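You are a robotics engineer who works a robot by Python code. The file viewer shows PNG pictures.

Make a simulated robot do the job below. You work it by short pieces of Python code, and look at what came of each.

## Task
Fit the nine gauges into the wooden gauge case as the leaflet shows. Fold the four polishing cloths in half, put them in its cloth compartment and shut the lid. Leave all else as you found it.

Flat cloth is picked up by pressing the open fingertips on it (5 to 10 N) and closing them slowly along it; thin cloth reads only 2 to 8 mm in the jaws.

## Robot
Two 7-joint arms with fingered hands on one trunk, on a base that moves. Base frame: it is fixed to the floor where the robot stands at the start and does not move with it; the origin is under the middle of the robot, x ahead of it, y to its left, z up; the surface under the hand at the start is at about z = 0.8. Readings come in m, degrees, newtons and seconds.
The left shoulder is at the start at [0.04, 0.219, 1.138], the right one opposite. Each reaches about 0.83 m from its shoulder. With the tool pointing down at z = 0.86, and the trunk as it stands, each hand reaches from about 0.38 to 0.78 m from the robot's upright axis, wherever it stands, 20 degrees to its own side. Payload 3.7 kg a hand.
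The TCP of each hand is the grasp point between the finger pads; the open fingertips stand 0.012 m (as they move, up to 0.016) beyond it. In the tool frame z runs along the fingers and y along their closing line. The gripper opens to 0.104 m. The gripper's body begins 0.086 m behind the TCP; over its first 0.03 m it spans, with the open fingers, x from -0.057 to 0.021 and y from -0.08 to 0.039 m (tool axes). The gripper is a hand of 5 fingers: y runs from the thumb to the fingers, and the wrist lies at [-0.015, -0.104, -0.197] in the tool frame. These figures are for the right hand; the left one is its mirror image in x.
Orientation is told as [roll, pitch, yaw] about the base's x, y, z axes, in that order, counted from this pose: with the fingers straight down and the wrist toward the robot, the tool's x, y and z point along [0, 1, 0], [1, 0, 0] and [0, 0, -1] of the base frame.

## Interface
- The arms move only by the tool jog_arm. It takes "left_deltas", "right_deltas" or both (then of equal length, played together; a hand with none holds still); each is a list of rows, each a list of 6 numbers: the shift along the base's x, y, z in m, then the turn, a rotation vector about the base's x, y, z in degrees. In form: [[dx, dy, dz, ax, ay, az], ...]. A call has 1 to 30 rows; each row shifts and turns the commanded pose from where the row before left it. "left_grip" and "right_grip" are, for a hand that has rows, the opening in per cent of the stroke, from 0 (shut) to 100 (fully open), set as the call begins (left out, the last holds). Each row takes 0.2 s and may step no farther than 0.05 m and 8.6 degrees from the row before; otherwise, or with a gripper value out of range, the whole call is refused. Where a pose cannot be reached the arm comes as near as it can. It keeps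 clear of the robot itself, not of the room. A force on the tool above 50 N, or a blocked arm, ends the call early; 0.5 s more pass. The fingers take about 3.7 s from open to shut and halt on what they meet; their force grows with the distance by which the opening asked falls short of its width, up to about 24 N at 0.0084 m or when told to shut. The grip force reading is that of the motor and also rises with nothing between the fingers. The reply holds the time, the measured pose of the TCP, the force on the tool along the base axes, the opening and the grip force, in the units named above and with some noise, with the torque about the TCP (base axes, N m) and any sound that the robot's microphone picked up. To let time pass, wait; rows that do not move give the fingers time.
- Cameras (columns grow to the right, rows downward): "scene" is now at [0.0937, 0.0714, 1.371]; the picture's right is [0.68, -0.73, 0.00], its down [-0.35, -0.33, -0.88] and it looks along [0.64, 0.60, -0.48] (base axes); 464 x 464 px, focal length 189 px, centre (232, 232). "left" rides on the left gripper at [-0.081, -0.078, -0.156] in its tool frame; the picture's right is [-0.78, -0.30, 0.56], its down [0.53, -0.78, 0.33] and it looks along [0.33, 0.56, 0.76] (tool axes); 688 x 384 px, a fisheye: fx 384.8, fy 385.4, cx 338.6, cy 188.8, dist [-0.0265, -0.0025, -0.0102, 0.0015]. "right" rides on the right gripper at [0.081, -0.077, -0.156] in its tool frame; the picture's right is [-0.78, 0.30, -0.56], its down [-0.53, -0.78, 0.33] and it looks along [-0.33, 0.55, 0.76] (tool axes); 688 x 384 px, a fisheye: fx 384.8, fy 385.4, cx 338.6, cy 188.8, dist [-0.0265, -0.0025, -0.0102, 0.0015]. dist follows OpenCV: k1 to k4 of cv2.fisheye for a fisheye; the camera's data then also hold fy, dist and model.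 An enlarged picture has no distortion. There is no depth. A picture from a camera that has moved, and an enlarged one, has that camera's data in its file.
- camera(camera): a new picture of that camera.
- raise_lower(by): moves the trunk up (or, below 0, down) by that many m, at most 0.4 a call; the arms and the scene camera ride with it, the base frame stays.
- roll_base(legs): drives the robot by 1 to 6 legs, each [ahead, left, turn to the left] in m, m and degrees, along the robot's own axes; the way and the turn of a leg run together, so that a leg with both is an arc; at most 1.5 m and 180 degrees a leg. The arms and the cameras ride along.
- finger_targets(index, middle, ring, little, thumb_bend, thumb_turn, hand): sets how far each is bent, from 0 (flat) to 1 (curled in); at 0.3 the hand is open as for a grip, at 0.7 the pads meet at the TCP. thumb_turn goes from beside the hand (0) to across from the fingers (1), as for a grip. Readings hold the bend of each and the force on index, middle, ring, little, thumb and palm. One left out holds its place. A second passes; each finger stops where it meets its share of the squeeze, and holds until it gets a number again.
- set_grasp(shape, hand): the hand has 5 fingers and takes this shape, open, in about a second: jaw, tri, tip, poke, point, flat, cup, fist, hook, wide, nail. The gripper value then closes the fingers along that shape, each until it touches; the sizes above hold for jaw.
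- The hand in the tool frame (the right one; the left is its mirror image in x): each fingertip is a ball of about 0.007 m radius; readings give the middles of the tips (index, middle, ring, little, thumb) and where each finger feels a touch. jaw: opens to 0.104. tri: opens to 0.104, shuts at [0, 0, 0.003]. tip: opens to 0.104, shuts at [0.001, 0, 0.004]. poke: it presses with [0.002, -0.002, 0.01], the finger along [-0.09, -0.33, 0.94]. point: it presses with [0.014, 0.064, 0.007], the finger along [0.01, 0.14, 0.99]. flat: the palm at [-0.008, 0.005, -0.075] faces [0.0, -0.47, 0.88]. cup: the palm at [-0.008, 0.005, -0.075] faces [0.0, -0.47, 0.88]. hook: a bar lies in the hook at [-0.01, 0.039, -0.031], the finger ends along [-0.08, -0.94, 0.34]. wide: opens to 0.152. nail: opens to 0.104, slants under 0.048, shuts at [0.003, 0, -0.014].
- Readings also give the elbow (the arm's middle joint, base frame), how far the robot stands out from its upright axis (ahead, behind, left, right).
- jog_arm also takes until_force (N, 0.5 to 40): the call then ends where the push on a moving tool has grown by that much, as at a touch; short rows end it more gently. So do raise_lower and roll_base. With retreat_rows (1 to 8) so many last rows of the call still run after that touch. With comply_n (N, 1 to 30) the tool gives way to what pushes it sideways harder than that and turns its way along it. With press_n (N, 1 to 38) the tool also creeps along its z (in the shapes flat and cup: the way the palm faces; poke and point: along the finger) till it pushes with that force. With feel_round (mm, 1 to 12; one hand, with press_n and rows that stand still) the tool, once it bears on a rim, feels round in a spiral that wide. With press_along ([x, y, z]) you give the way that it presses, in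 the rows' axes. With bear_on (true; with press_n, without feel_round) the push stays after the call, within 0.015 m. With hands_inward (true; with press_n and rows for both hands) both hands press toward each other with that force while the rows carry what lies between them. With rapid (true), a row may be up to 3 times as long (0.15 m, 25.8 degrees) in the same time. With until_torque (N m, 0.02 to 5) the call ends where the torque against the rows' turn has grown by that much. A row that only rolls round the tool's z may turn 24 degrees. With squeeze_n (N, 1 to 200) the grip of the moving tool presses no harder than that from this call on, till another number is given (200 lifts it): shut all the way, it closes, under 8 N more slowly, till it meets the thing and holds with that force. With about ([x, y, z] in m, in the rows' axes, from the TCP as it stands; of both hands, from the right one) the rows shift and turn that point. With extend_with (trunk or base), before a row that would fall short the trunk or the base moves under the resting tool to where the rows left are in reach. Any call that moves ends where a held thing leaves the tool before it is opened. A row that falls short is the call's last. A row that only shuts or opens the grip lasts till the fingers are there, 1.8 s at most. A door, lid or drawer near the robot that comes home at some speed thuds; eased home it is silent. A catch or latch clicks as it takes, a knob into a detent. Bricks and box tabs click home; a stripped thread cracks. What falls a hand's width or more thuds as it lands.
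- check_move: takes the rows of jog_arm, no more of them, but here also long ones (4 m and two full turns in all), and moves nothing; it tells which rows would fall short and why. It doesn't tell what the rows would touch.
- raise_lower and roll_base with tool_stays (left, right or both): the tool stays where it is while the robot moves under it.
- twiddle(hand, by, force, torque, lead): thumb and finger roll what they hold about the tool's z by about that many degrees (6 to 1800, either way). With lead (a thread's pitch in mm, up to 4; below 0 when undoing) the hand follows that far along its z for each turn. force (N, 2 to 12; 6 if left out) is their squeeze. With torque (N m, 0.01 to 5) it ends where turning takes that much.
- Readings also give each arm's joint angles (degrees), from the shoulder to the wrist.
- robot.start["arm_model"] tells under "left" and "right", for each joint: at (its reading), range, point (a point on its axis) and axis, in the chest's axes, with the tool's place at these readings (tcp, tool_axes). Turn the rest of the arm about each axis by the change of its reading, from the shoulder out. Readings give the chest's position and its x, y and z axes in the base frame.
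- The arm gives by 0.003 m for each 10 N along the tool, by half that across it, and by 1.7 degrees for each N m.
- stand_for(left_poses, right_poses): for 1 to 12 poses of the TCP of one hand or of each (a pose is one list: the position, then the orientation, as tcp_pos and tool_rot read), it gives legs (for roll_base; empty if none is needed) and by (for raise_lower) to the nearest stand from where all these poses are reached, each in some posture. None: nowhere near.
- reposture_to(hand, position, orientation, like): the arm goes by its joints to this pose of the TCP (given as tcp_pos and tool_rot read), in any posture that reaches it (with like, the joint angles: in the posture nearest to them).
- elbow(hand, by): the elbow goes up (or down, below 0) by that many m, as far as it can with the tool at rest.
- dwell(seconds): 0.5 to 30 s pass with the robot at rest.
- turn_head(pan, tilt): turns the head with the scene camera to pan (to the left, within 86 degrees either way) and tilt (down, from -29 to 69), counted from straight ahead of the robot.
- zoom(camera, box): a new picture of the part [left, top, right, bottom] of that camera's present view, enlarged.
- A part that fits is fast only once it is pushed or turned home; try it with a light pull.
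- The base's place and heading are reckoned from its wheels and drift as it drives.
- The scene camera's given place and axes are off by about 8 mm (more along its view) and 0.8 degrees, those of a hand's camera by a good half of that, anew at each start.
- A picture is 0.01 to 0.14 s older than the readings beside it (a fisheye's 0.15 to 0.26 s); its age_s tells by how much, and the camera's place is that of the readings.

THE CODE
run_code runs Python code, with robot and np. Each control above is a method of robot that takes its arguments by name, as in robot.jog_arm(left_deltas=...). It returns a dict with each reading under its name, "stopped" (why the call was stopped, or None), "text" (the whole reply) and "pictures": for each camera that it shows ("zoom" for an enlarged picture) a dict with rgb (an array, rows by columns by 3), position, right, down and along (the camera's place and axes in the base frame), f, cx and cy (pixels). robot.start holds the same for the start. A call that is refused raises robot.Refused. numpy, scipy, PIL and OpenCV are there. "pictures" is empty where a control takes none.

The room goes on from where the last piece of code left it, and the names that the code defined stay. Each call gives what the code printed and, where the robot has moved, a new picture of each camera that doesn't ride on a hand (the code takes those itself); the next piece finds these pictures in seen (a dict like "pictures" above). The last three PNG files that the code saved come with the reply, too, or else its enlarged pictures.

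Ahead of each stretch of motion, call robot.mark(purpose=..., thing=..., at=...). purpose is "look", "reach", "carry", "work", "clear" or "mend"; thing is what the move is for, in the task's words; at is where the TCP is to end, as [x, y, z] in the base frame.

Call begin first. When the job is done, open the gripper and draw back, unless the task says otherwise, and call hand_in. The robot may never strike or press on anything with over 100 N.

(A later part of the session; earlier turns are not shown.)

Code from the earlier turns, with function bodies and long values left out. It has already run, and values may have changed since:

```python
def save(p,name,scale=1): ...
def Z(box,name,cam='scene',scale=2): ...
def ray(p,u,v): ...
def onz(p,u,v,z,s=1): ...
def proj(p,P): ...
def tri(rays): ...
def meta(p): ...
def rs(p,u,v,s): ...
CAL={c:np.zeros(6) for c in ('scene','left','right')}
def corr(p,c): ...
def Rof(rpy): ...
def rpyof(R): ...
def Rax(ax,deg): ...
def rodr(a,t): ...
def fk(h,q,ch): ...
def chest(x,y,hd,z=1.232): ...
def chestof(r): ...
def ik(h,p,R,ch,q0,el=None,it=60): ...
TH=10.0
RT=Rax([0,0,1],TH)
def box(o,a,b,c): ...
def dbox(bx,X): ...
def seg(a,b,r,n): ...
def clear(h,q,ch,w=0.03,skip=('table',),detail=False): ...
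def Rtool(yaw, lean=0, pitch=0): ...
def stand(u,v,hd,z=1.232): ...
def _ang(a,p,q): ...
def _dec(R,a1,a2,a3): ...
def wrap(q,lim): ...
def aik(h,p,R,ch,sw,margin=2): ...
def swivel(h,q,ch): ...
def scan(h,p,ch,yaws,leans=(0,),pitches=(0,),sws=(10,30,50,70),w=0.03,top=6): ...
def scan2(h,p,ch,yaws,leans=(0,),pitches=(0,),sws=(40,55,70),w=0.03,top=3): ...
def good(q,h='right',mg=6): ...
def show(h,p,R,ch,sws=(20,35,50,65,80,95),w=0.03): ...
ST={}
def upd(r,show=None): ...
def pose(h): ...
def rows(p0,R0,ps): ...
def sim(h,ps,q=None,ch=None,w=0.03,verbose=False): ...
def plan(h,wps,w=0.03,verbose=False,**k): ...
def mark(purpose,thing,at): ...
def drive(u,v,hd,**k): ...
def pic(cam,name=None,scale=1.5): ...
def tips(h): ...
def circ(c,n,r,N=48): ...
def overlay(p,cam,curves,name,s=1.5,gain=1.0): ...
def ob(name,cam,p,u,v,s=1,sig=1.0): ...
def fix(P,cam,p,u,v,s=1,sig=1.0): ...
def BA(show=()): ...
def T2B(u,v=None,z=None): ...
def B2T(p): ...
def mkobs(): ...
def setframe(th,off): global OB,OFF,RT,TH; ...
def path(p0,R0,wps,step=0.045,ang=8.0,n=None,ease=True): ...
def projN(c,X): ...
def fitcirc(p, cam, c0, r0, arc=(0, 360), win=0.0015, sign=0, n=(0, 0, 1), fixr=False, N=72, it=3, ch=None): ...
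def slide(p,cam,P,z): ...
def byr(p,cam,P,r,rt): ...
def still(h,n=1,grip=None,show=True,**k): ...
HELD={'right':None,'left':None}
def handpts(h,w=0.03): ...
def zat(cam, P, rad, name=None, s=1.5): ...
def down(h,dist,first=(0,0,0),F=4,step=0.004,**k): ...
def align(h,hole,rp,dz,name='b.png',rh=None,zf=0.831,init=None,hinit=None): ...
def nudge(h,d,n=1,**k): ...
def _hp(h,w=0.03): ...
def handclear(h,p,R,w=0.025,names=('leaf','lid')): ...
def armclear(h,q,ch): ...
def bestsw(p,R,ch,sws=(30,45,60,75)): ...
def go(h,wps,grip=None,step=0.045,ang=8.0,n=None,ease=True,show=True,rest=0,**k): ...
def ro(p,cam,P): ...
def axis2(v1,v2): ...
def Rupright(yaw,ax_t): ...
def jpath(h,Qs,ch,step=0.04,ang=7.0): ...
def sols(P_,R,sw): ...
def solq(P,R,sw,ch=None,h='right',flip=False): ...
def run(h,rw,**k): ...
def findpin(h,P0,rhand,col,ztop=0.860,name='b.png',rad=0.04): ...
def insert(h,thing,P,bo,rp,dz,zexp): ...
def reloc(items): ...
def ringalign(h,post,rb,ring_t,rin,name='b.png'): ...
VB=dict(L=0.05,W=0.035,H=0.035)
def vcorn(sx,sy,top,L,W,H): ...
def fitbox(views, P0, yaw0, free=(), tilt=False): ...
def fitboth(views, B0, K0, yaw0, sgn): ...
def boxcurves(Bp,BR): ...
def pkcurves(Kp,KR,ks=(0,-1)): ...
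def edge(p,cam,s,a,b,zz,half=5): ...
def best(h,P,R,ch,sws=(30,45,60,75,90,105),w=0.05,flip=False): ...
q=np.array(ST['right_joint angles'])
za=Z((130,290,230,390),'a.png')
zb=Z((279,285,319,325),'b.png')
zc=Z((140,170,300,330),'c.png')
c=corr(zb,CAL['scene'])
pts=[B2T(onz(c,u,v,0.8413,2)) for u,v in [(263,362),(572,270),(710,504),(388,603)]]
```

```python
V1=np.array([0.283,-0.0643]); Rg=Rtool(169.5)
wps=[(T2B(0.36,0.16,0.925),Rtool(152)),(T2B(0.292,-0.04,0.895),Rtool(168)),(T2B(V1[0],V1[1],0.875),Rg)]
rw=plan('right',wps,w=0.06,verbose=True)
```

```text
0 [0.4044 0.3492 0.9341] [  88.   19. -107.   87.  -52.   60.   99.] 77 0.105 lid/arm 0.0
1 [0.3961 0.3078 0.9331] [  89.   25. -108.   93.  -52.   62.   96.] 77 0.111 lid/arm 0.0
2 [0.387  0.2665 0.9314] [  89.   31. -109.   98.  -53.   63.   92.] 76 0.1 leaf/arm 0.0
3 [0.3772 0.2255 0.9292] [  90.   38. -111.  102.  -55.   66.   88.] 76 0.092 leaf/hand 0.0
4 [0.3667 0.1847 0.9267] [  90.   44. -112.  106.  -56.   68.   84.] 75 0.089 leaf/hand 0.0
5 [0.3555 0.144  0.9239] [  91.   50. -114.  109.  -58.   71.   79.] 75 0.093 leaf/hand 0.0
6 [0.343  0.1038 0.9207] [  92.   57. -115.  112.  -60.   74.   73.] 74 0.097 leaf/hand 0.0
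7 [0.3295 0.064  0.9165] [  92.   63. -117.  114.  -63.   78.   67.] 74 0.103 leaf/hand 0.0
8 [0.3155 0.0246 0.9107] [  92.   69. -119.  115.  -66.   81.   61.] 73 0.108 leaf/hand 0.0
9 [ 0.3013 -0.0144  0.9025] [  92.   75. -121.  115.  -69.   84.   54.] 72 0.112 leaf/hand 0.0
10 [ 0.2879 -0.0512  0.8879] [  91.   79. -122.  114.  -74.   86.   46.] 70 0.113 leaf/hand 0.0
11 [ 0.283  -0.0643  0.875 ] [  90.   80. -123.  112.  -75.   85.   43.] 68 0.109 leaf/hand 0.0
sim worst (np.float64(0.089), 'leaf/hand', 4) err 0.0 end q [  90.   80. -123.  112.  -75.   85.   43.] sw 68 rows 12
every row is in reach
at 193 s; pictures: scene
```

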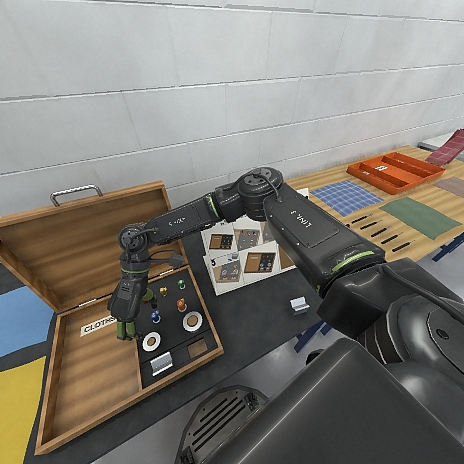

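```python
mark('reach','second V-block',T2B(V1[0],V1[1],0.838))
wps[-1]=(T2B(V1[0],V1[1],0.868),Rg)
go('right',wps,rest=1)
P,R=pose('right')
z=zat('right',P+[0,0,-0.035],0.06,'a.png',1.5)
s_=zat('scene',P+[0,0,-0.035],0.07,'b.png',2)
zl=Z((200,170,330,300),'c.png')
```

```text
right T [ 0.2829 -0.0644  0.8713] rot [-0.3, 0.2, 178.2] F [0.0, -0.1, -0.3] w 0.0601 gf 0.2 ff [0.0, 0.0, 0.0, 0.0, 0.0, 0.1] q [87.2, 80.1, -120.6, 111.9, -75.7, 84.6, 43.0] sw 69
>> None ["right joints allow a turn about the tool's z of: [130.0, -120.0]"]
at 197 s; pictures: scene, a.png, b.png, c.png
```

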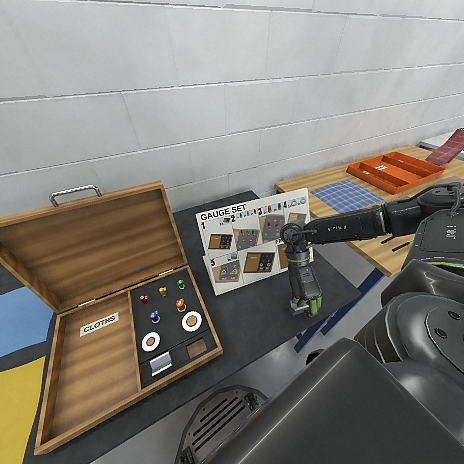

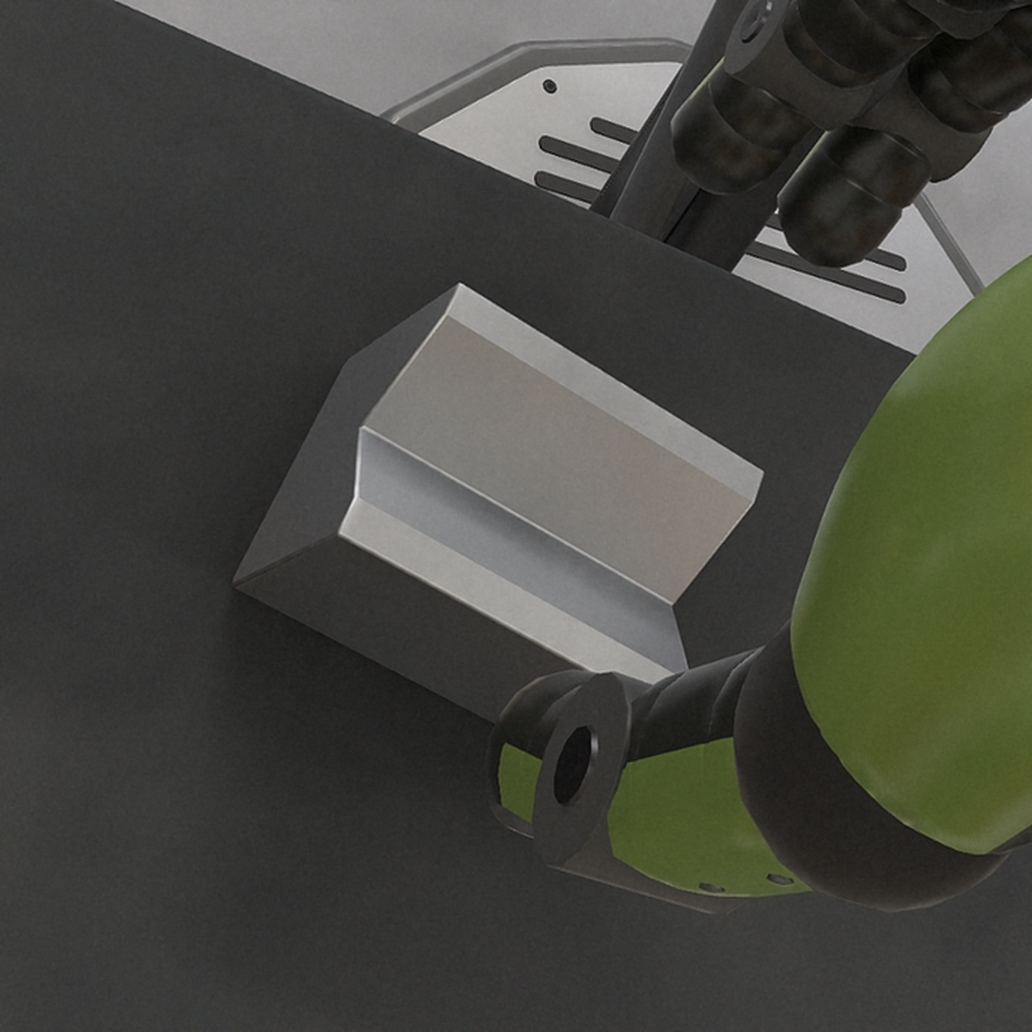

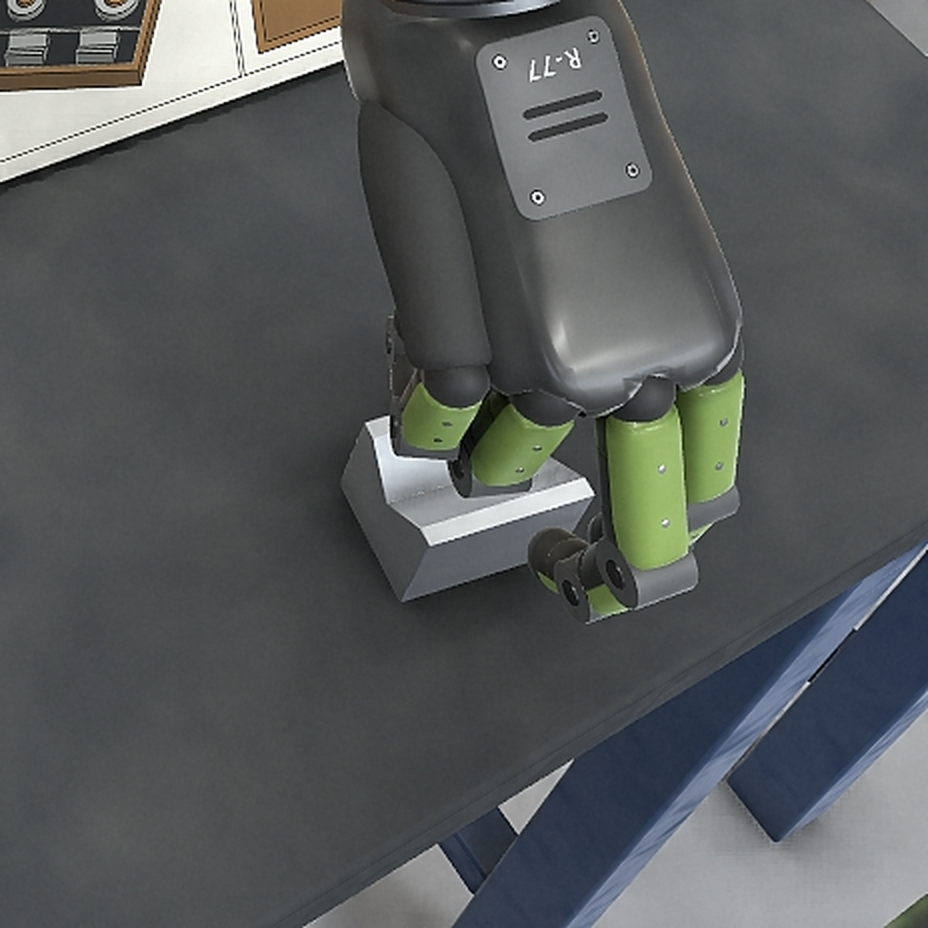

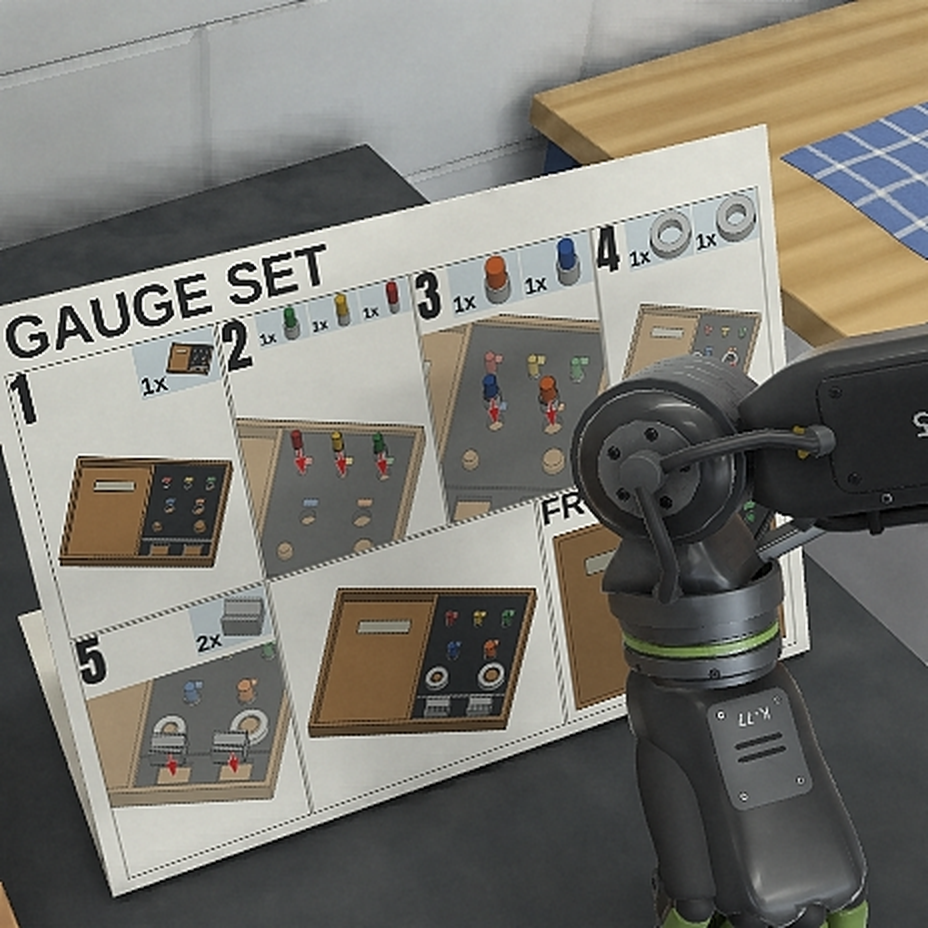

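```python
V1b,V1R,_=fitbox([(z,'right',1.5,[((-1,1,1),(460,283)),((1,1,1),(765,473)),((-1,-1,1),(338,534)),((-1,-1,0),(232,584)),((-1,1,0),(347,362))])],T2B(0.283,-0.064,0.805),TH+80)
c=corr(z,CAL['right'])
edge(z,'right',1.5,(463,285),(762,471),0.8413); edge(z,'right',1.5,(342,536),(585,670),0.8413)
print(B2T(onz(c,460,283,0.8413,1.5)),B2T(onz(c,765,473,0.8413,1.5)),B2T(onz(c,338,534,0.8413,1.5)))
print(B2T(pose('right')[0]), rpyof(pose('right')[1]))
```

```text
box bottom [ 0.2873 -0.0636  0.8053] long axis vs u 79.64 tilt [-0. -0.] {'L': 0.05, 'W': 0.0352, 'H': 0.0363} res 3.5
right ang 79.36 mid [ 0.2695 -0.0609] rms mm 0.02 40
right ang 79.35 mid [ 0.3033 -0.0738] rms mm 0.02 39
[ 0.2651 -0.0848  0.8413] [ 0.2743 -0.0358  0.8413] [ 0.3    -0.0913  0.8413]
[ 0.2829 -0.0644  0.8713] [ -0.3   0.2 178.2]
at 197 s; pictures: none, as the robot has not moved
```

```python
Rg=Rtool(169.35)
mark('reach','second V-block',T2B(0.2862,-0.0634,0.838))
go('right',[(T2B(0.2862,-0.0634,0.852),Rg),(T2B(0.2862,-0.0634,0.838),Rg)],grip=48,step=0.012,rest=1)
still('right',1,grip=0,squeeze_n=20)
still('right',2)
P,R=pose('right')
z=zat('right',P+[0,0,-0.02],0.06,'a.png',1.5)
print(ST['right_fingertips'],ST['right_touch'])
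```

```text
right T [ 0.2865 -0.0633  0.8378] rot [0.0, -0.4, 178.2] F [-0.3, 0.2, 0.0] w 0.0495 gf 0.0 ff [0.0, 0.1, 0.1, 0.0, 0.0, 0.0] q [83.4, 75.3, -123.0, 106.9, -75.5, 79.2, 41.1] sw 64
>> None ["right joints allow a turn about the tool's z of: [120.0, -130.0]"]
right T [ 0.2857 -0.0632  0.8376] rot [0.1, -0.4, 178.2] F [-1.5, 0.1, -0.1] w 0.0314 gf 20.4 ff [7.3, 6.4, 0.1, 0.0, 12.2, 0.1] q [83.4, 75.4, -123.1, 107.0, -75.5, 79.1, 41.2] sw 64
>> None ["right joints allow a turn about the tool's z of: [120.0, -130.0]"]
right T [ 0.286  -0.0632  0.8376] rot [0.1, -0.5, 178.2] F [-2.0, 0.3, 0.1] w 0.0297 gf 20.0 ff [10.3, 9.4, 0.0, 0.0, 17.8, 0.1] q [83.3, 75.3, -123.1, 106.9, -75.5, 79.1, 41.1] sw 64
>> None ["right joints allow a turn about the tool's z of: [120.0, -130.0]"]
[[0.0079, 0.0227, 0.0039], [-0.0075, 0.0234, 0.0038], [-0.023, -0.0069, -0.0638], [-0.0358, -0.0084, -0.0689], [-0.0005, -0.0225, 0.0038]] [[0.0078, 0.0193, 0.0038], [-0.0078, 0.0195, 0.0042], None, None, [-0.0002, -0.0174, 0.0029]]
at 200 s; pictures: scene, a.png
```

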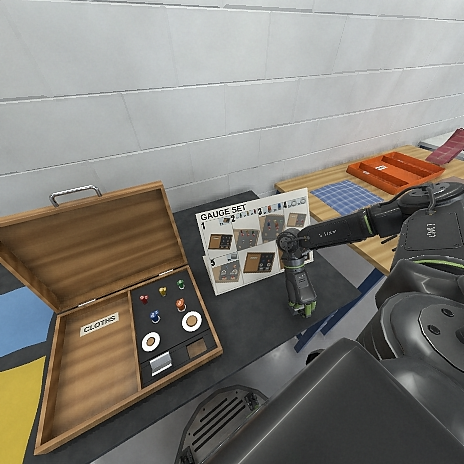

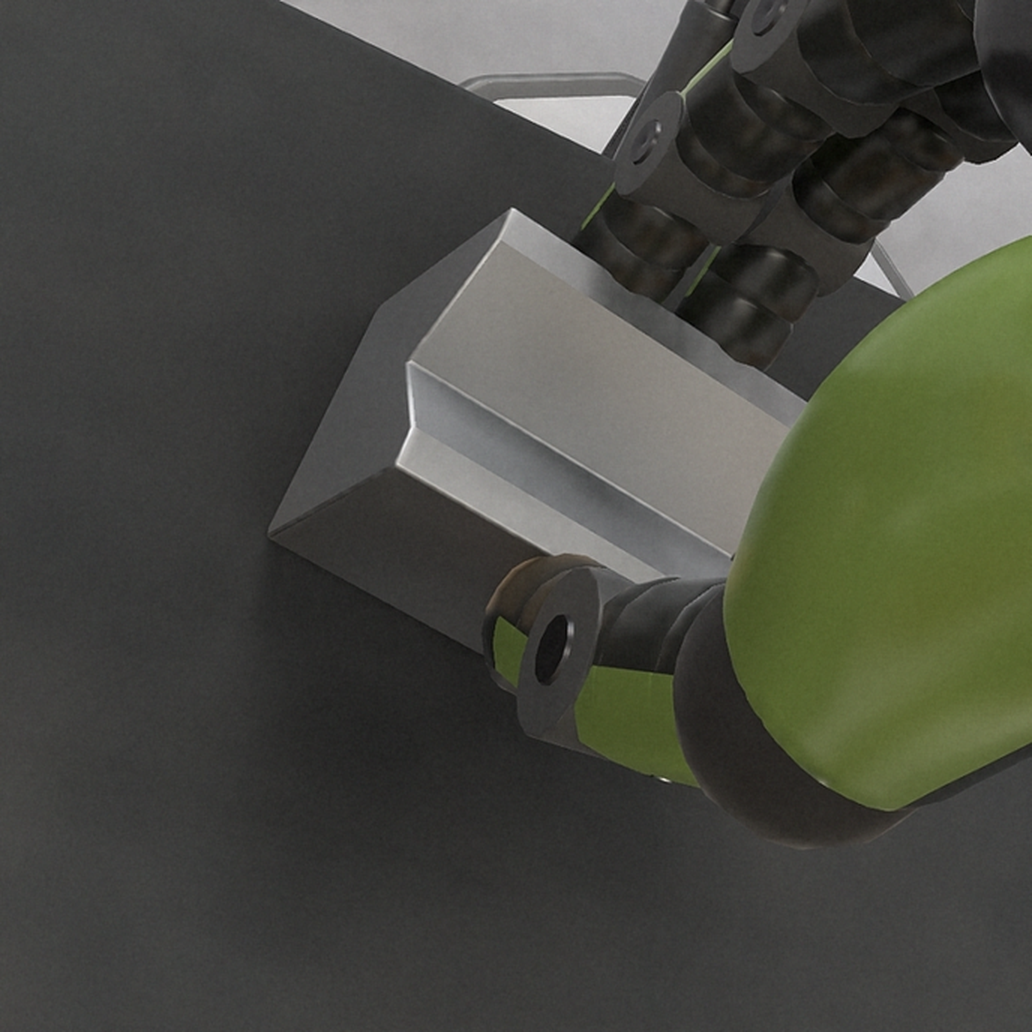

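```python
HELD['right']=([0,0,0.012],0.036)
Rp=Rtool(180)
wps=[(T2B(0.2865,-0.060,0.856),Rg),(T2B(0.293,0.0,0.895),Rtool(172)),(T2B(0.312,0.21,0.90),Rtool(179)),(T2B(0.3180,0.275,0.885),Rp),(T2B(0.3183,0.2783,0.867),Rp)]
rw=plan('right',wps,w=0.035,step=0.035)
mark('carry','second V-block to the right pocket',T2B(0.3183,0.2783,0.848))
go('right',wps,step=0.035,rest=2)
P,R=pose('right')
z=zat('right',P+[0,0,-0.025],0.06,'a.png',1.5)
s_=zat('scene',P+[0,0,-0.025],0.07,'b.png',2)
```

```text
sim worst (np.float64(0.102), 'leaf/arm', 0) err 0.0 end q [  80.   19. -111.   97.  -64.   74.   75.] sw 80 rows 13
every row is in reach
right T [0.3191 0.2772 0.8674] rot [0.1, 0.3, -171.4] F [-0.1, 0.0, -4.6] w 0.0287 gf 20.0 ff [10.0, 8.5, 0.1, 0.1, 18.5, 0.0] q [79.9, 19.9, -109.7, 97.7, -65.1, 74.2, 75.5] sw 81
>> None ["right joints allow a turn about the tool's z of: [70.0, -210.0]"]
at 204 s; pictures: scene, a.png, b.png
```

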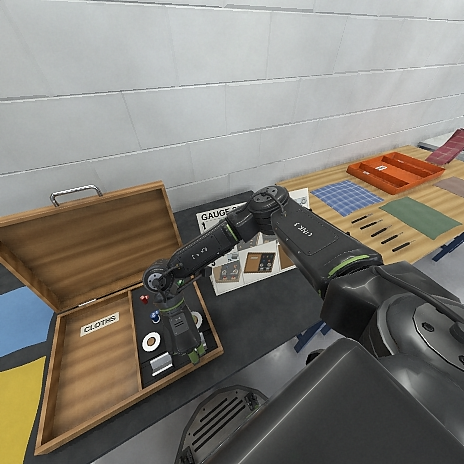

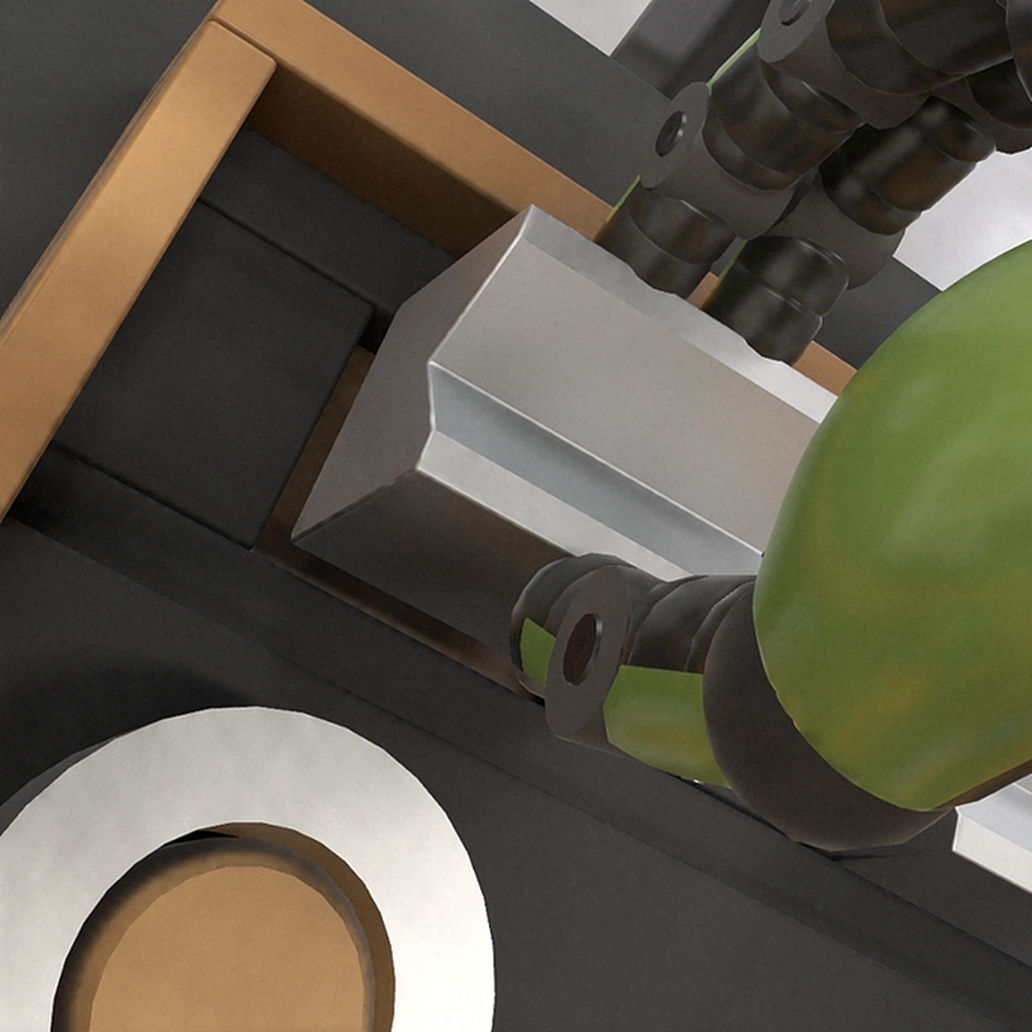

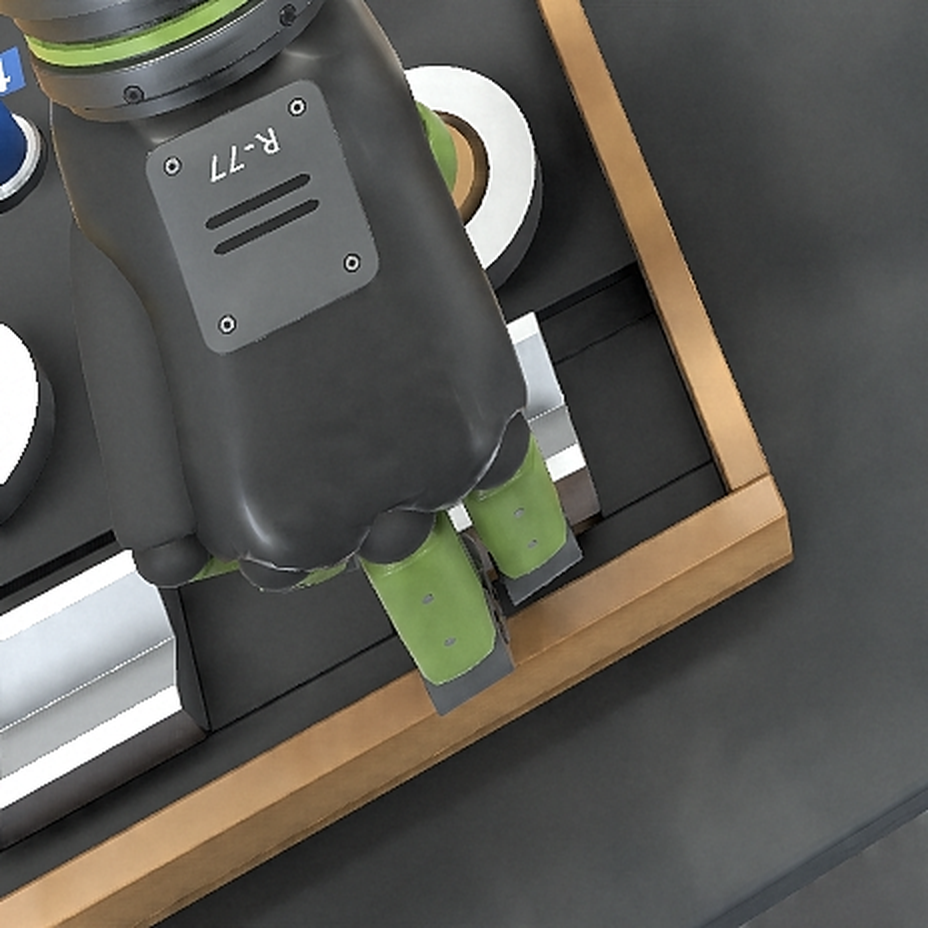

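```python
P,R=pose('right')
Bb,BR,_=fitbox([(z,'right',1.5,[((-1,1,1),(531,206)),((-1,-1,1),(417,468)),((-1,-1,0),(291,541)),((-1,1,0),(400,305))])],P+[0,0,-0.033],TH+90,tilt=True)
zb0=P[2]-0.0336; zt=zb0+0.0363; print(zb0)
edge(z,'right',1.5,(535,208),(832,395),zt)
edge(z,'right',1.5,(421,470),(570,552),zt)
edge(z,'right',1.5,(296,544),(505,660),zb0)
edge(z,'right',1.5,(294,537),(398,309),zb0)
print('pocket')
edge(z,'right',1.5,(256,552),(500,688),0.825)
edge(z,'right',1.5,(205,202),(370,306),0.825)
edge(z,'right',1.5,(372,312),(254,544),0.825)
edge(z,'right',1.5,(310,3),(605,202),0.843)
c=corr(z,CAL['right']);print(B2T(onz(c,374,308,0.825,1.5)),B2T(onz(c,251,549,0.825,1.5)))
c=corr(s_,CAL['scene']);print('scene blk top',B2T(onz(c,534,311,zt,2)),B2T(onz(c,586,465,zt,2)),'bot',B2T(onz(c,601,512,zb0,2)),'pk line',B2T(onz(c,620,507,0.825,2)),B2T(onz(c,560,362,0.825,2)))
```

```text
box bottom [0.3215 0.2772 0.834 ] long axis vs u 90.68 tilt [ 0.73 -1.22] {'L': 0.05, 'W': 0.0352, 'H': 0.0363} res 0.8
0.8338
right ang 90.96 mid [0.3029 0.2735] rms mm 0.14 31
right ang 90.99 mid [0.3384 0.262 ] rms mm 0.02 40
right ang 90.78 mid [0.3393 0.2683] rms mm 0.02 38
right ang 0.65 mid [0.323  0.2519] rms mm 0.02 37
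pocket
right ang 89.95 mid [0.3399 0.2718] rms mm 0.02 35
right ang 89.91 mid [0.3017 0.2387] rms mm 0.03 34
right ang 179.9 mid [0.3216 0.2507] rms mm 0.26 40
right ang 90.04 mid [0.279  0.2446] rms mm 0.02 40
[0.3025 0.2509 0.825 ] [0.3396 0.2507 0.825 ]
scene blk top [0.3356 0.2508 0.8701] [0.2998 0.2515 0.8701] bot [0.2995 0.2518 0.8338] pk line [0.3009 0.2474 0.825 ] [0.3375 0.249  0.825 ]
at 204 s; pictures: none, as the robot has not moved
```

```python
P,R=pose('right')
d=RT@np.array([-0.0002,-0.0001,0])
rw=[[float(d[0]),float(d[1]),-0.001,0,0,-0.85],[0,0,-0.002,0,0,0]]+[[0,0,-0.003,0,0,0]]*8
r=upd(robot.jog_arm(right_deltas=rw,until_force=4),'r')
P,R=pose('right');print(B2T(P))
z=zat('right',P+[0,0,-0.025],0.06,'a.png',1.5)
```

```text
right T [0.3185 0.2773 0.8614] rot [0.2, 0.2, -172.4] F [0.1, 0.2, -4.7] w 0.0284 gf 19.9 ff [10.0, 8.5, 0.0, 0.0, 18.3, 0.1] q [79.2, 19.9, -110.0, 97.3, -65.5, 73.4, 75.9] sw 81
>> stopped in row 6 (right hand): the force on the tool changed by as much as was asked; the commanded pose now lies on the row's line, as far along as the tool got ["right joints allow a turn about the tool's z of: [80.0, -210.0]", "stopped in row 6 (right hand): the force on the tool changed by as much as was asked; the commanded pose now lies on the row's line, as far along as the tool got"]
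[0.3185 0.2773 0.8614]
at 205 s; pictures: scene, a.png
```

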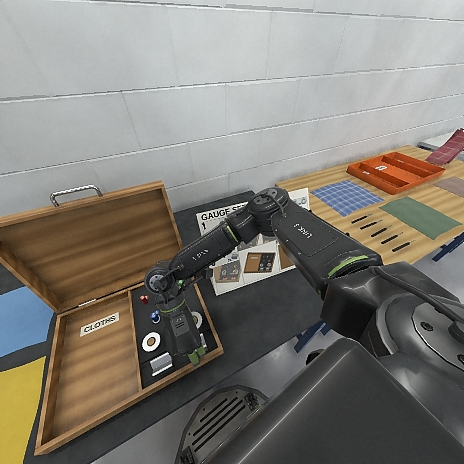

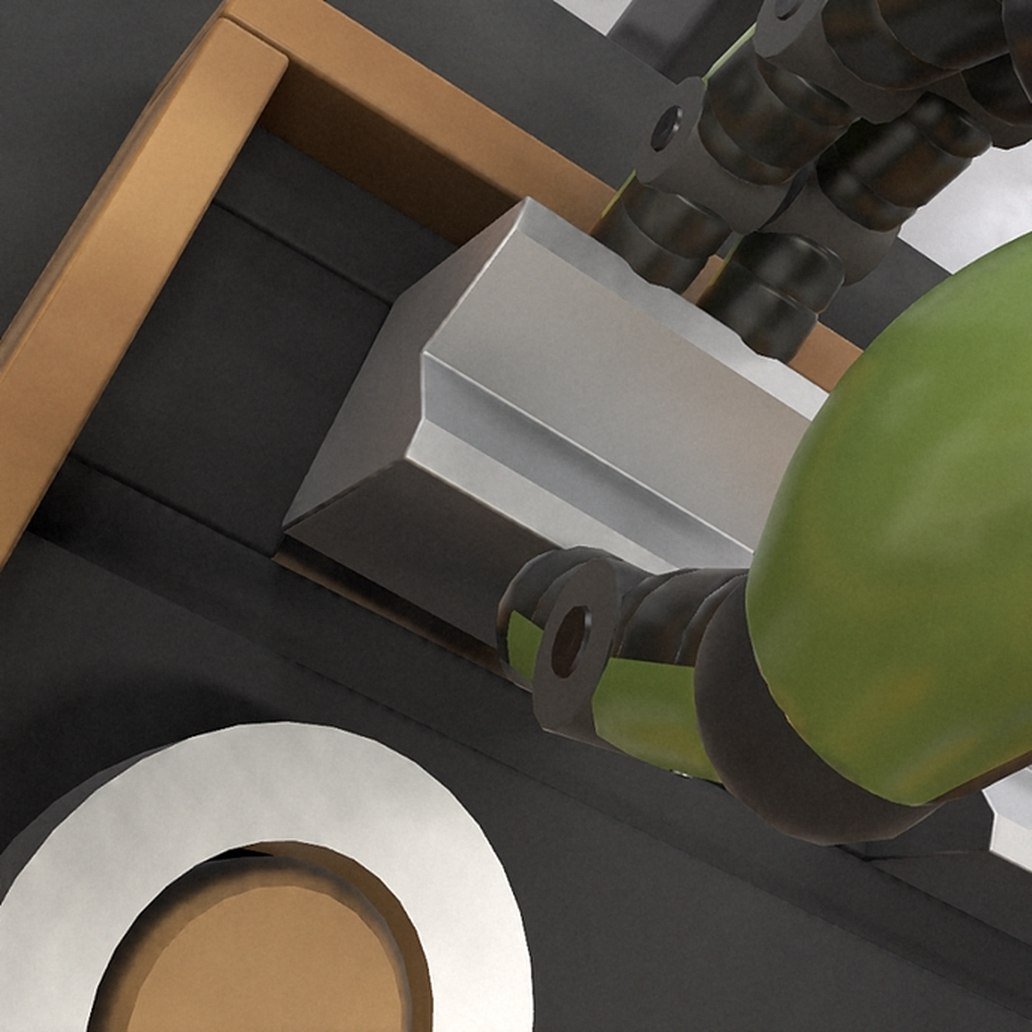

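```python
P,R=pose('right')
Bb,BR,_=fitbox([(z,'right',1.5,[((-1,1,1),(527,197)),((-1,-1,1),(407,457)),((-1,-1,0),(282,530)),((-1,1,0),(394,300))])],P+[0,0,-0.033],TH+90,tilt=True)
zb0=P[2]-0.0336; zt=zb0+0.0363; print(zb0)
edge(z,'right',1.5,(531,199),(822,383),zt)
edge(z,'right',1.5,(411,459),(560,543),zt)
edge(z,'right',1.5,(287,533),(495,648),zb0)
edge(z,'right',1.5,(285,526),(392,304),zb0)
print('pocket')
edge(z,'right',1.5,(277,559),(500,683),0.825)
edge(z,'right',1.5,(218,203),(388,305),0.825)
edge(z,'right',1.5,(330,3),(610,186),0.843)
c=corr(z,CAL['right']);print(B2T(onz(c,272,557,0.825,1.5)),B2T(onz(c,287,62,0.843,1.5)))
```

```text
box bottom [0.321  0.2766 0.8276] long axis vs u 88.52 tilt [ 0.65 -1.42] {'L': 0.05, 'W': 0.0352, 'H': 0.0363} res 1.7
0.8278000000000001
right ang 88.53 mid [0.3023 0.2728] rms mm 0.13 31
right ang 88.67 mid [0.3374 0.2607] rms mm 0.02 40
right ang 88.42 mid [0.3382 0.267 ] rms mm 0.02 40
right ang 178.12 mid [0.3211 0.2513] rms mm 0.02 40
pocket
right ang 89.93 mid [0.3405 0.2686] rms mm 0.02 35
right ang 89.83 mid [0.3025 0.2398] rms mm 0.03 36
right ang 89.98 mid [0.2799 0.2456] rms mm 0.02 40
[0.3402 0.2522 0.825 ] [0.2906 0.223  0.843 ]
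at 205 s; pictures: none, as the robot has not moved
```

```python
d=RT@np.array([0.0009,0.0017,0])
r=upd(robot.jog_arm(right_deltas=[[float(d[0]),float(d[1]),-0.0005,0,0,1.2],[0]*6]),'r')
P,R=pose('right')
z=zat('right',P+[0,0,-0.025],0.06,'a.png',1.5)
```

```text
right T [0.3196 0.2792 0.8618] rot [0.3, 0.2, -171.4] F [0.0, 0.0, -4.4] w 0.0281 gf 19.6 ff [9.7, 8.4, 0.0, 0.0, 18.1, 0.0] q [79.3, 19.3, -109.9, 96.7, -65.3, 74.2, 75.2] sw 81
>> None ["right joints allow a turn about the tool's z of: [70.0, -200.0]"]
at 206 s; pictures: scene, a.png
```

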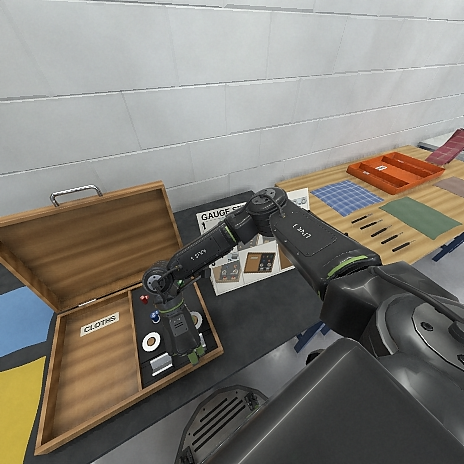

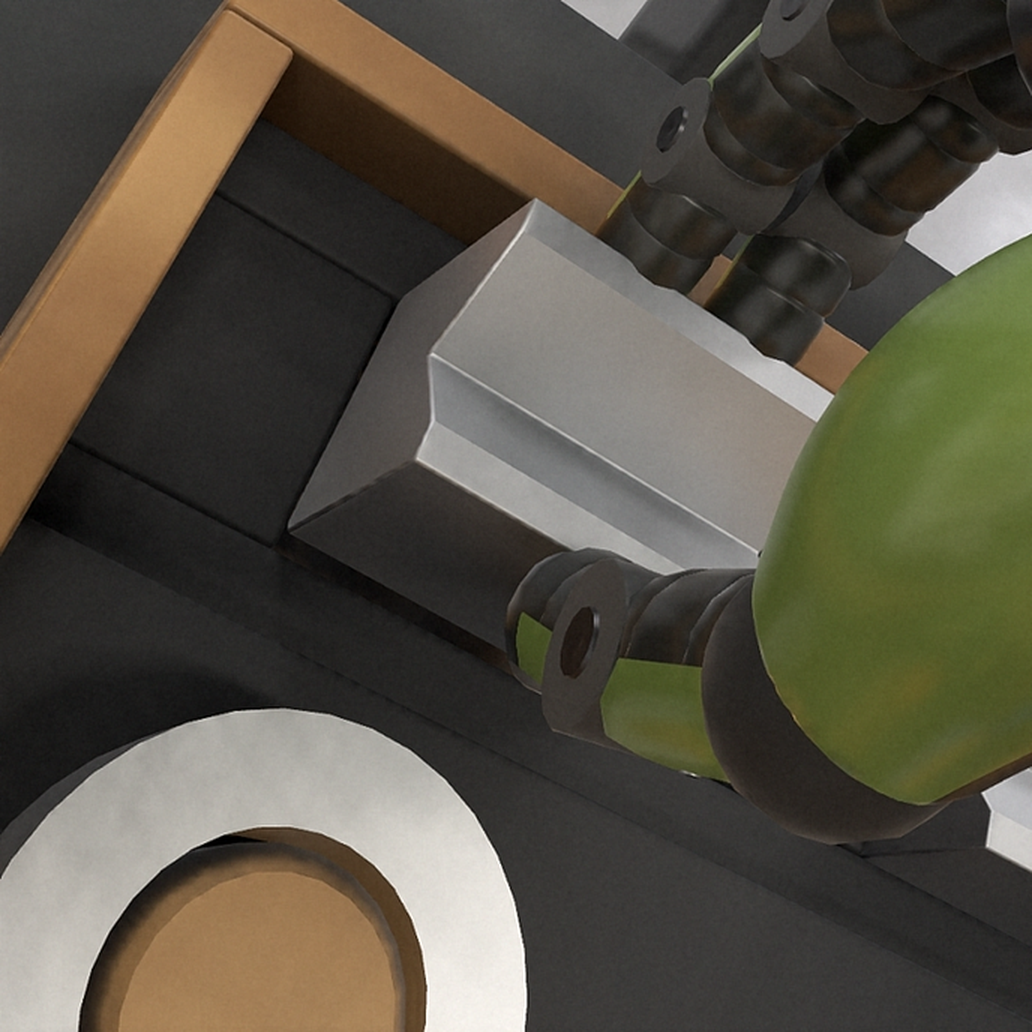

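```python
P,R=pose('right')
zb0=P[2]-0.0336; zt=zb0+0.0363; print(zb0)
edge(z,'right',1.5,(540,201),(828,391),zt)
edge(z,'right',1.5,(421,461),(566,546),zt)
edge(z,'right',1.5,(293,532),(500,652),zb0)
edge(z,'right',1.5,(291,524),(398,304),zb0,half=3)
print('pocket')
edge(z,'right',1.5,(278,549),(505,677),0.825,half=3)
edge(z,'right',1.5,(222,194),(392,298),0.825)
edge(z,'right',1.5,(342,3),(615,186),0.843)
c=corr(z,CAL['right']);print(B2T(onz(c,273,546,0.825,1.5)),B2T(onz(c,395,298,0.825,1.5)),B2T(onz(c,292,52,0.843,1.5)))
```

```text
0.8282
right ang 89.51 mid [0.3033 0.2758] rms mm 0.14 32
right ang 89.71 mid [0.3387 0.2636] rms mm 0.02 40
right ang 89.53 mid [0.3395 0.2696] rms mm 0.02 40
right ang 179.53 mid [0.321  0.2534] rms mm 0.03 36
pocket
right ang 89.97 mid [0.341  0.2722] rms mm 0.12 32
right ang 90.36 mid [0.3031 0.2405] rms mm 0.03 35
right ang 90.49 mid [0.2804 0.2475] rms mm 0.02 40
[0.3406 0.2537 0.825 ] [0.3033 0.2537 0.825 ] [0.2909 0.2239 0.843 ]
at 206 s; pictures: none, as the robot has not moved
```

```python
d=RT@np.array([0.0003,0.0014,0])
rw=[[float(d[0]),float(d[1]),0,0,0,0.5],[0,0,-0.001,0,0,0],[0,0,-0.002,0,0,0]]+[[0,0,-0.003,0,0,0]]*6
r=upd(robot.jog_arm(right_deltas=rw,until_force=4),'r')
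P,R=pose('right');print(B2T(P))
z=zat('right',P+[0,0,-0.025],0.06,'a.png',1.5)
```

```text
right T [0.3196 0.2804 0.8605] rot [0.1, 0.2, -170.5] F [-0.6, 0.0, -4.3] w 0.0281 gf 20.1 ff [9.8, 8.6, 0.1, 0.0, 18.0, 0.1] q [79.1, 18.9, -109.9, 96.3, -65.5, 74.4, 74.5] sw 81
>> stopped in row 5 (right hand): the force on the tool changed by as much as was asked; the commanded pose now lies on the row's line, as far along as the tool got ["right joints allow a turn about the tool's z of: [70.0, -200.0]", "stopped in row 5 (right hand): the force on the tool changed by as much as was asked; the commanded pose now lies on the row's line, as far along as the tool got"]
[0.3196 0.2804 0.8605]
at 208 s; pictures: scene, a.png
```

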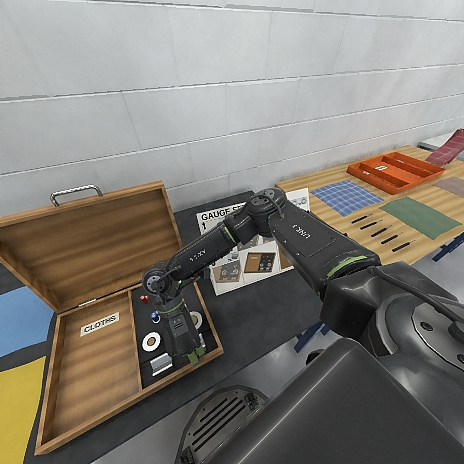

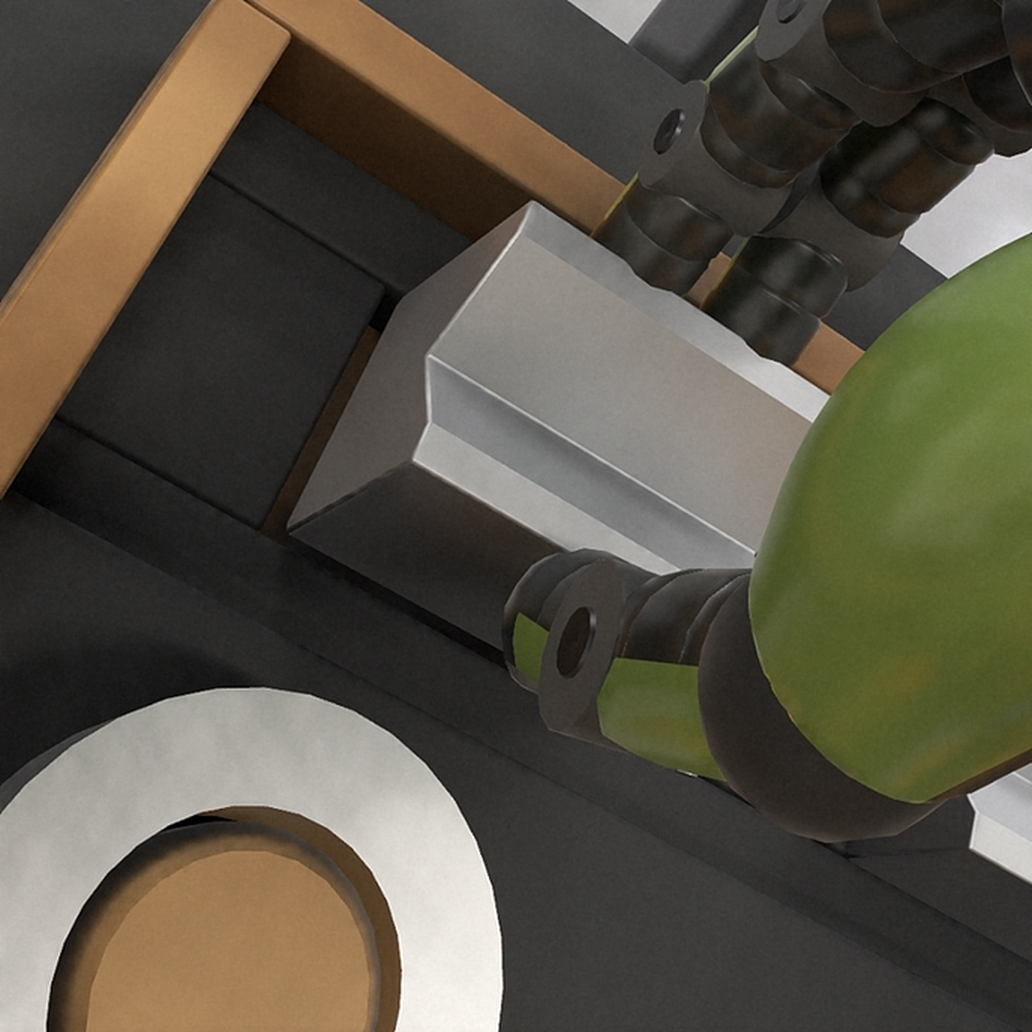

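```python
P,R=pose('right')
zb0=P[2]-0.0336; zt=zb0+0.0363; print(zb0)
edge(z,'right',1.5,(536,203),(824,392),zt)
edge(z,'right',1.5,(418,462),(563,546),zt)
edge(z,'right',1.5,(292,532),(498,651),zb0)
edge(z,'right',1.5,(290,524),(396,306),zb0,half=3)
print('pocket')
edge(z,'right',1.5,(262,533),(500,668),0.825,half=3)
edge(z,'right',1.5,(214,174),(382,284),0.825)
edge(z,'right',1.5,(368,325),(260,526),0.825,half=3)
edge(z,'right',1.5,(365,3),(620,180),0.843)
c=corr(z,CAL['right']);print(B2T(onz(c,257,530,0.825,1.5)),B2T(onz(c,386,286,0.825,1.5)),B2T(onz(c,290,36,0.843,1.5)))
print(ST['right_joint angles'],ST['chest position'],ST['chest axes'])
```

```text
0.8269000000000001
right ang 90.53 mid [0.3037 0.2759] rms mm 0.11 31
right ang 90.68 mid [0.3391 0.2648] rms mm 0.02 40
right ang 90.42 mid [0.3398 0.2709] rms mm 0.02 40
right ang 0.37 mid [0.323  0.2546] rms mm 0.02 40
pocket
right ang 90.31 mid [0.3409 0.2717] rms mm 0.17 34
right ang 89.83 mid [0.3029 0.2404] rms mm 0.03 32
right ang 0.5 mid [0.3257 0.2524] rms mm 0.23 39
right ang 89.96 mid [0.2803 0.2493] rms mm 0.02 40
[0.3407 0.2523 0.825 ] [0.3034 0.2525 0.825 ] [0.2907 0.2233 0.843 ]
[79.1, 18.9, -109.9, 96.3, -65.5, 74.4, 74.5] [-0.0107, 0.3081, 1.2359] [[0.9672, 0.254, -0.0018], [-0.254, 0.9672, -0.0019], [0.0012, 0.0023, 1.0]]
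at 208 s; pictures: none, as the robot has not moved
```

```python
P,R=pose('right')
mark('work','second V-block into the right pocket',P+[0,0,-0.013])
d=RT@np.array([0.0,-0.0003,0])
rw=[[float(d[0]),float(d[1]),0,0,0,0]]*5+[[0.]*6]*5
r=upd(robot.jog_arm(right_deltas=rw,press_n=3),'r')
print([l for l in r['text'].split('\n') if not l.startswith(('left','right_'))])
P,R=pose('right');print(B2T(P))
z=zat('right',P+[0,0,-0.025],0.06,'a.png',1.5)
```

```text
right T [0.3194 0.2792 0.8593] rot [0.0, 0.2, -170.5] F [-0.2, 0.1, -2.5] w 0.0281 gf 19.9 ff [9.7, 9.3, 0.1, 0.0, 18.5, 0.0] q [78.9, 19.0, -109.9, 96.3, -65.6, 74.3, 74.3] sw 81
>> None ["right joints allow a turn about the tool's z of: [70.0, -200.0]"]
['time_s: 209.9', "right joints allow a turn about the tool's z of: [70.0, -200.0]", 'trunk travel left (down, up): [-0.474, -0.003]', 'robot x, y, heading: [-0.0138, 0.3107, 14.7]', 'stands out: [0.46, 0.29, 0.59, 0.37]', 'chest position: [-0.0109, 0.3077, 1.2359]', 'chest axes: [[0.9672, 0.2539, -0.0015], [-0.2539, 0.9672, -0.0016], [0.0011, 0.002, 1.0]]', 'head pan, tilt: [-33.0, 44.9]']
[0.3194 0.2792 0.8593]
at 210 s; pictures: scene, a.png
```

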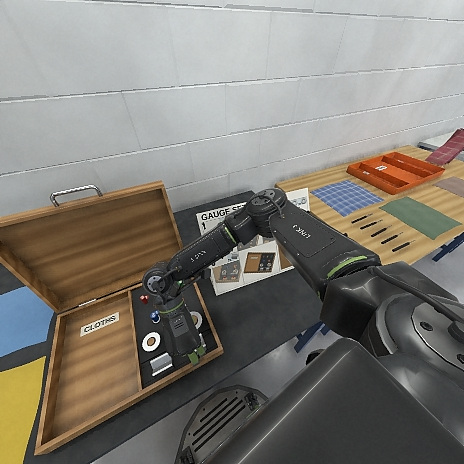

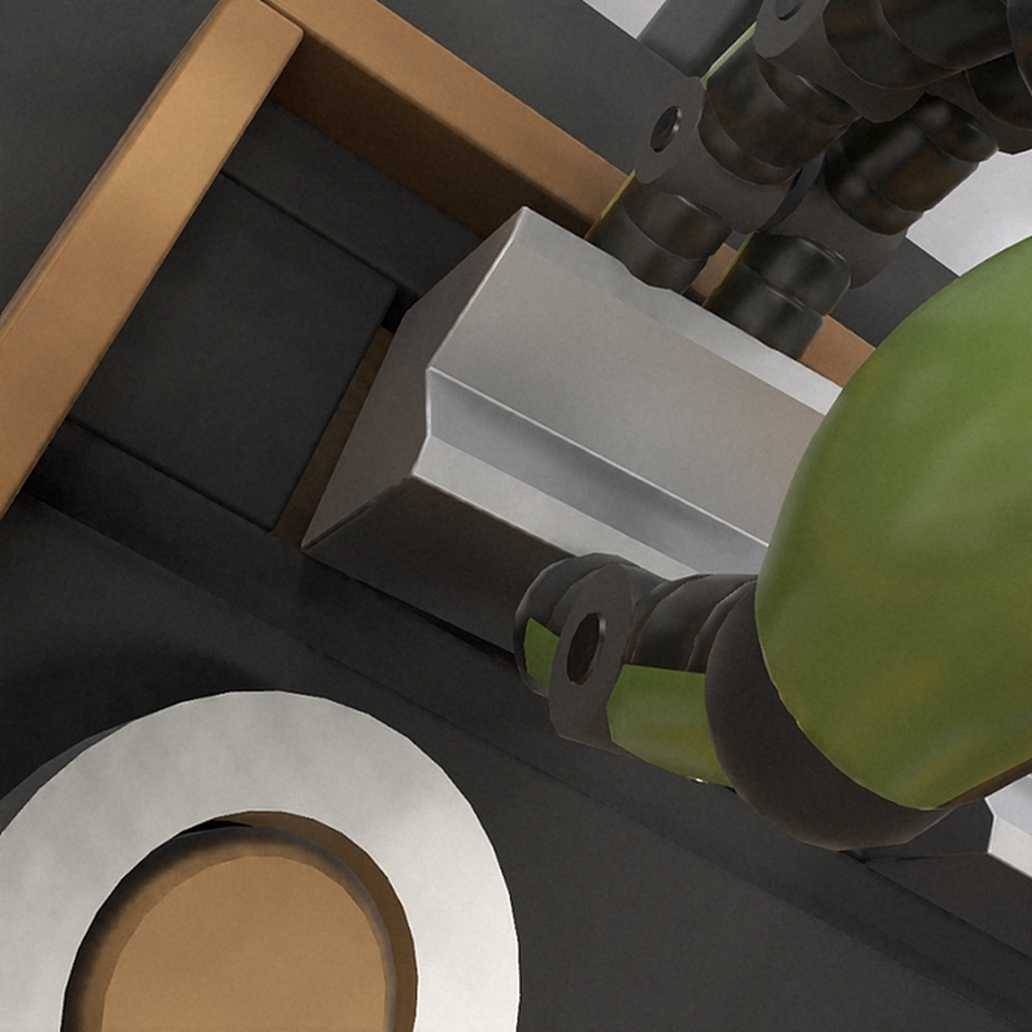

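```python
P,R=pose('right')
s_=zat('scene',P+[0,0,-0.025],0.05,'b.png',2)
Bb,BR,_=fitbox([(z,'right',1.5,[((-1,1,1),(523,207)),((-1,-1,1),(413,474)),((-1,-1,0),(303,549)),((-1,1,0),(407,313))])],P+[0,0,-0.033],TH+90,tilt=True)
for sx in (-1,1):
    for sy in (-1,1): print(sx,sy,B2T(Bb+BR@vcorn(sx,sy,0,**VB)))
c=corr(z,CAL['right']);print(B2T(onz(c,273,532,0.825,1.5)),B2T(onz(c,399,287,0.825,1.5)))
edge(z,'right',1.5,(528,210),(822,413),0.862)
edge(z,'right',1.5,(418,477),(566,556),0.862)
edge(z,'right',1.5,(308,551),(510,658),0.824)
```

```text
box bottom [0.3215 0.2813 0.8261] long axis vs u 92.57 tilt [ 3.85 -0.15] {'L': 0.05, 'W': 0.0352, 'H': 0.0363} res 2.0
-1 -1 [0.3402 0.2572 0.8247]
-1 1 [0.305  0.2556 0.8242]
1 -1 [0.3379 0.307  0.828 ]
1 1 [0.3028 0.3055 0.8274]
[0.3401 0.2529 0.825 ] [0.3031 0.2529 0.825 ]
right ang 86.35 mid [0.3055 0.2756] rms mm 0.47 39
right ang 94.16 mid [0.3397 0.2645] rms mm 0.02 39
right ang 93.53 mid [0.3392 0.2734] rms mm 0.02 38
at 210 s; pictures: b.png
```

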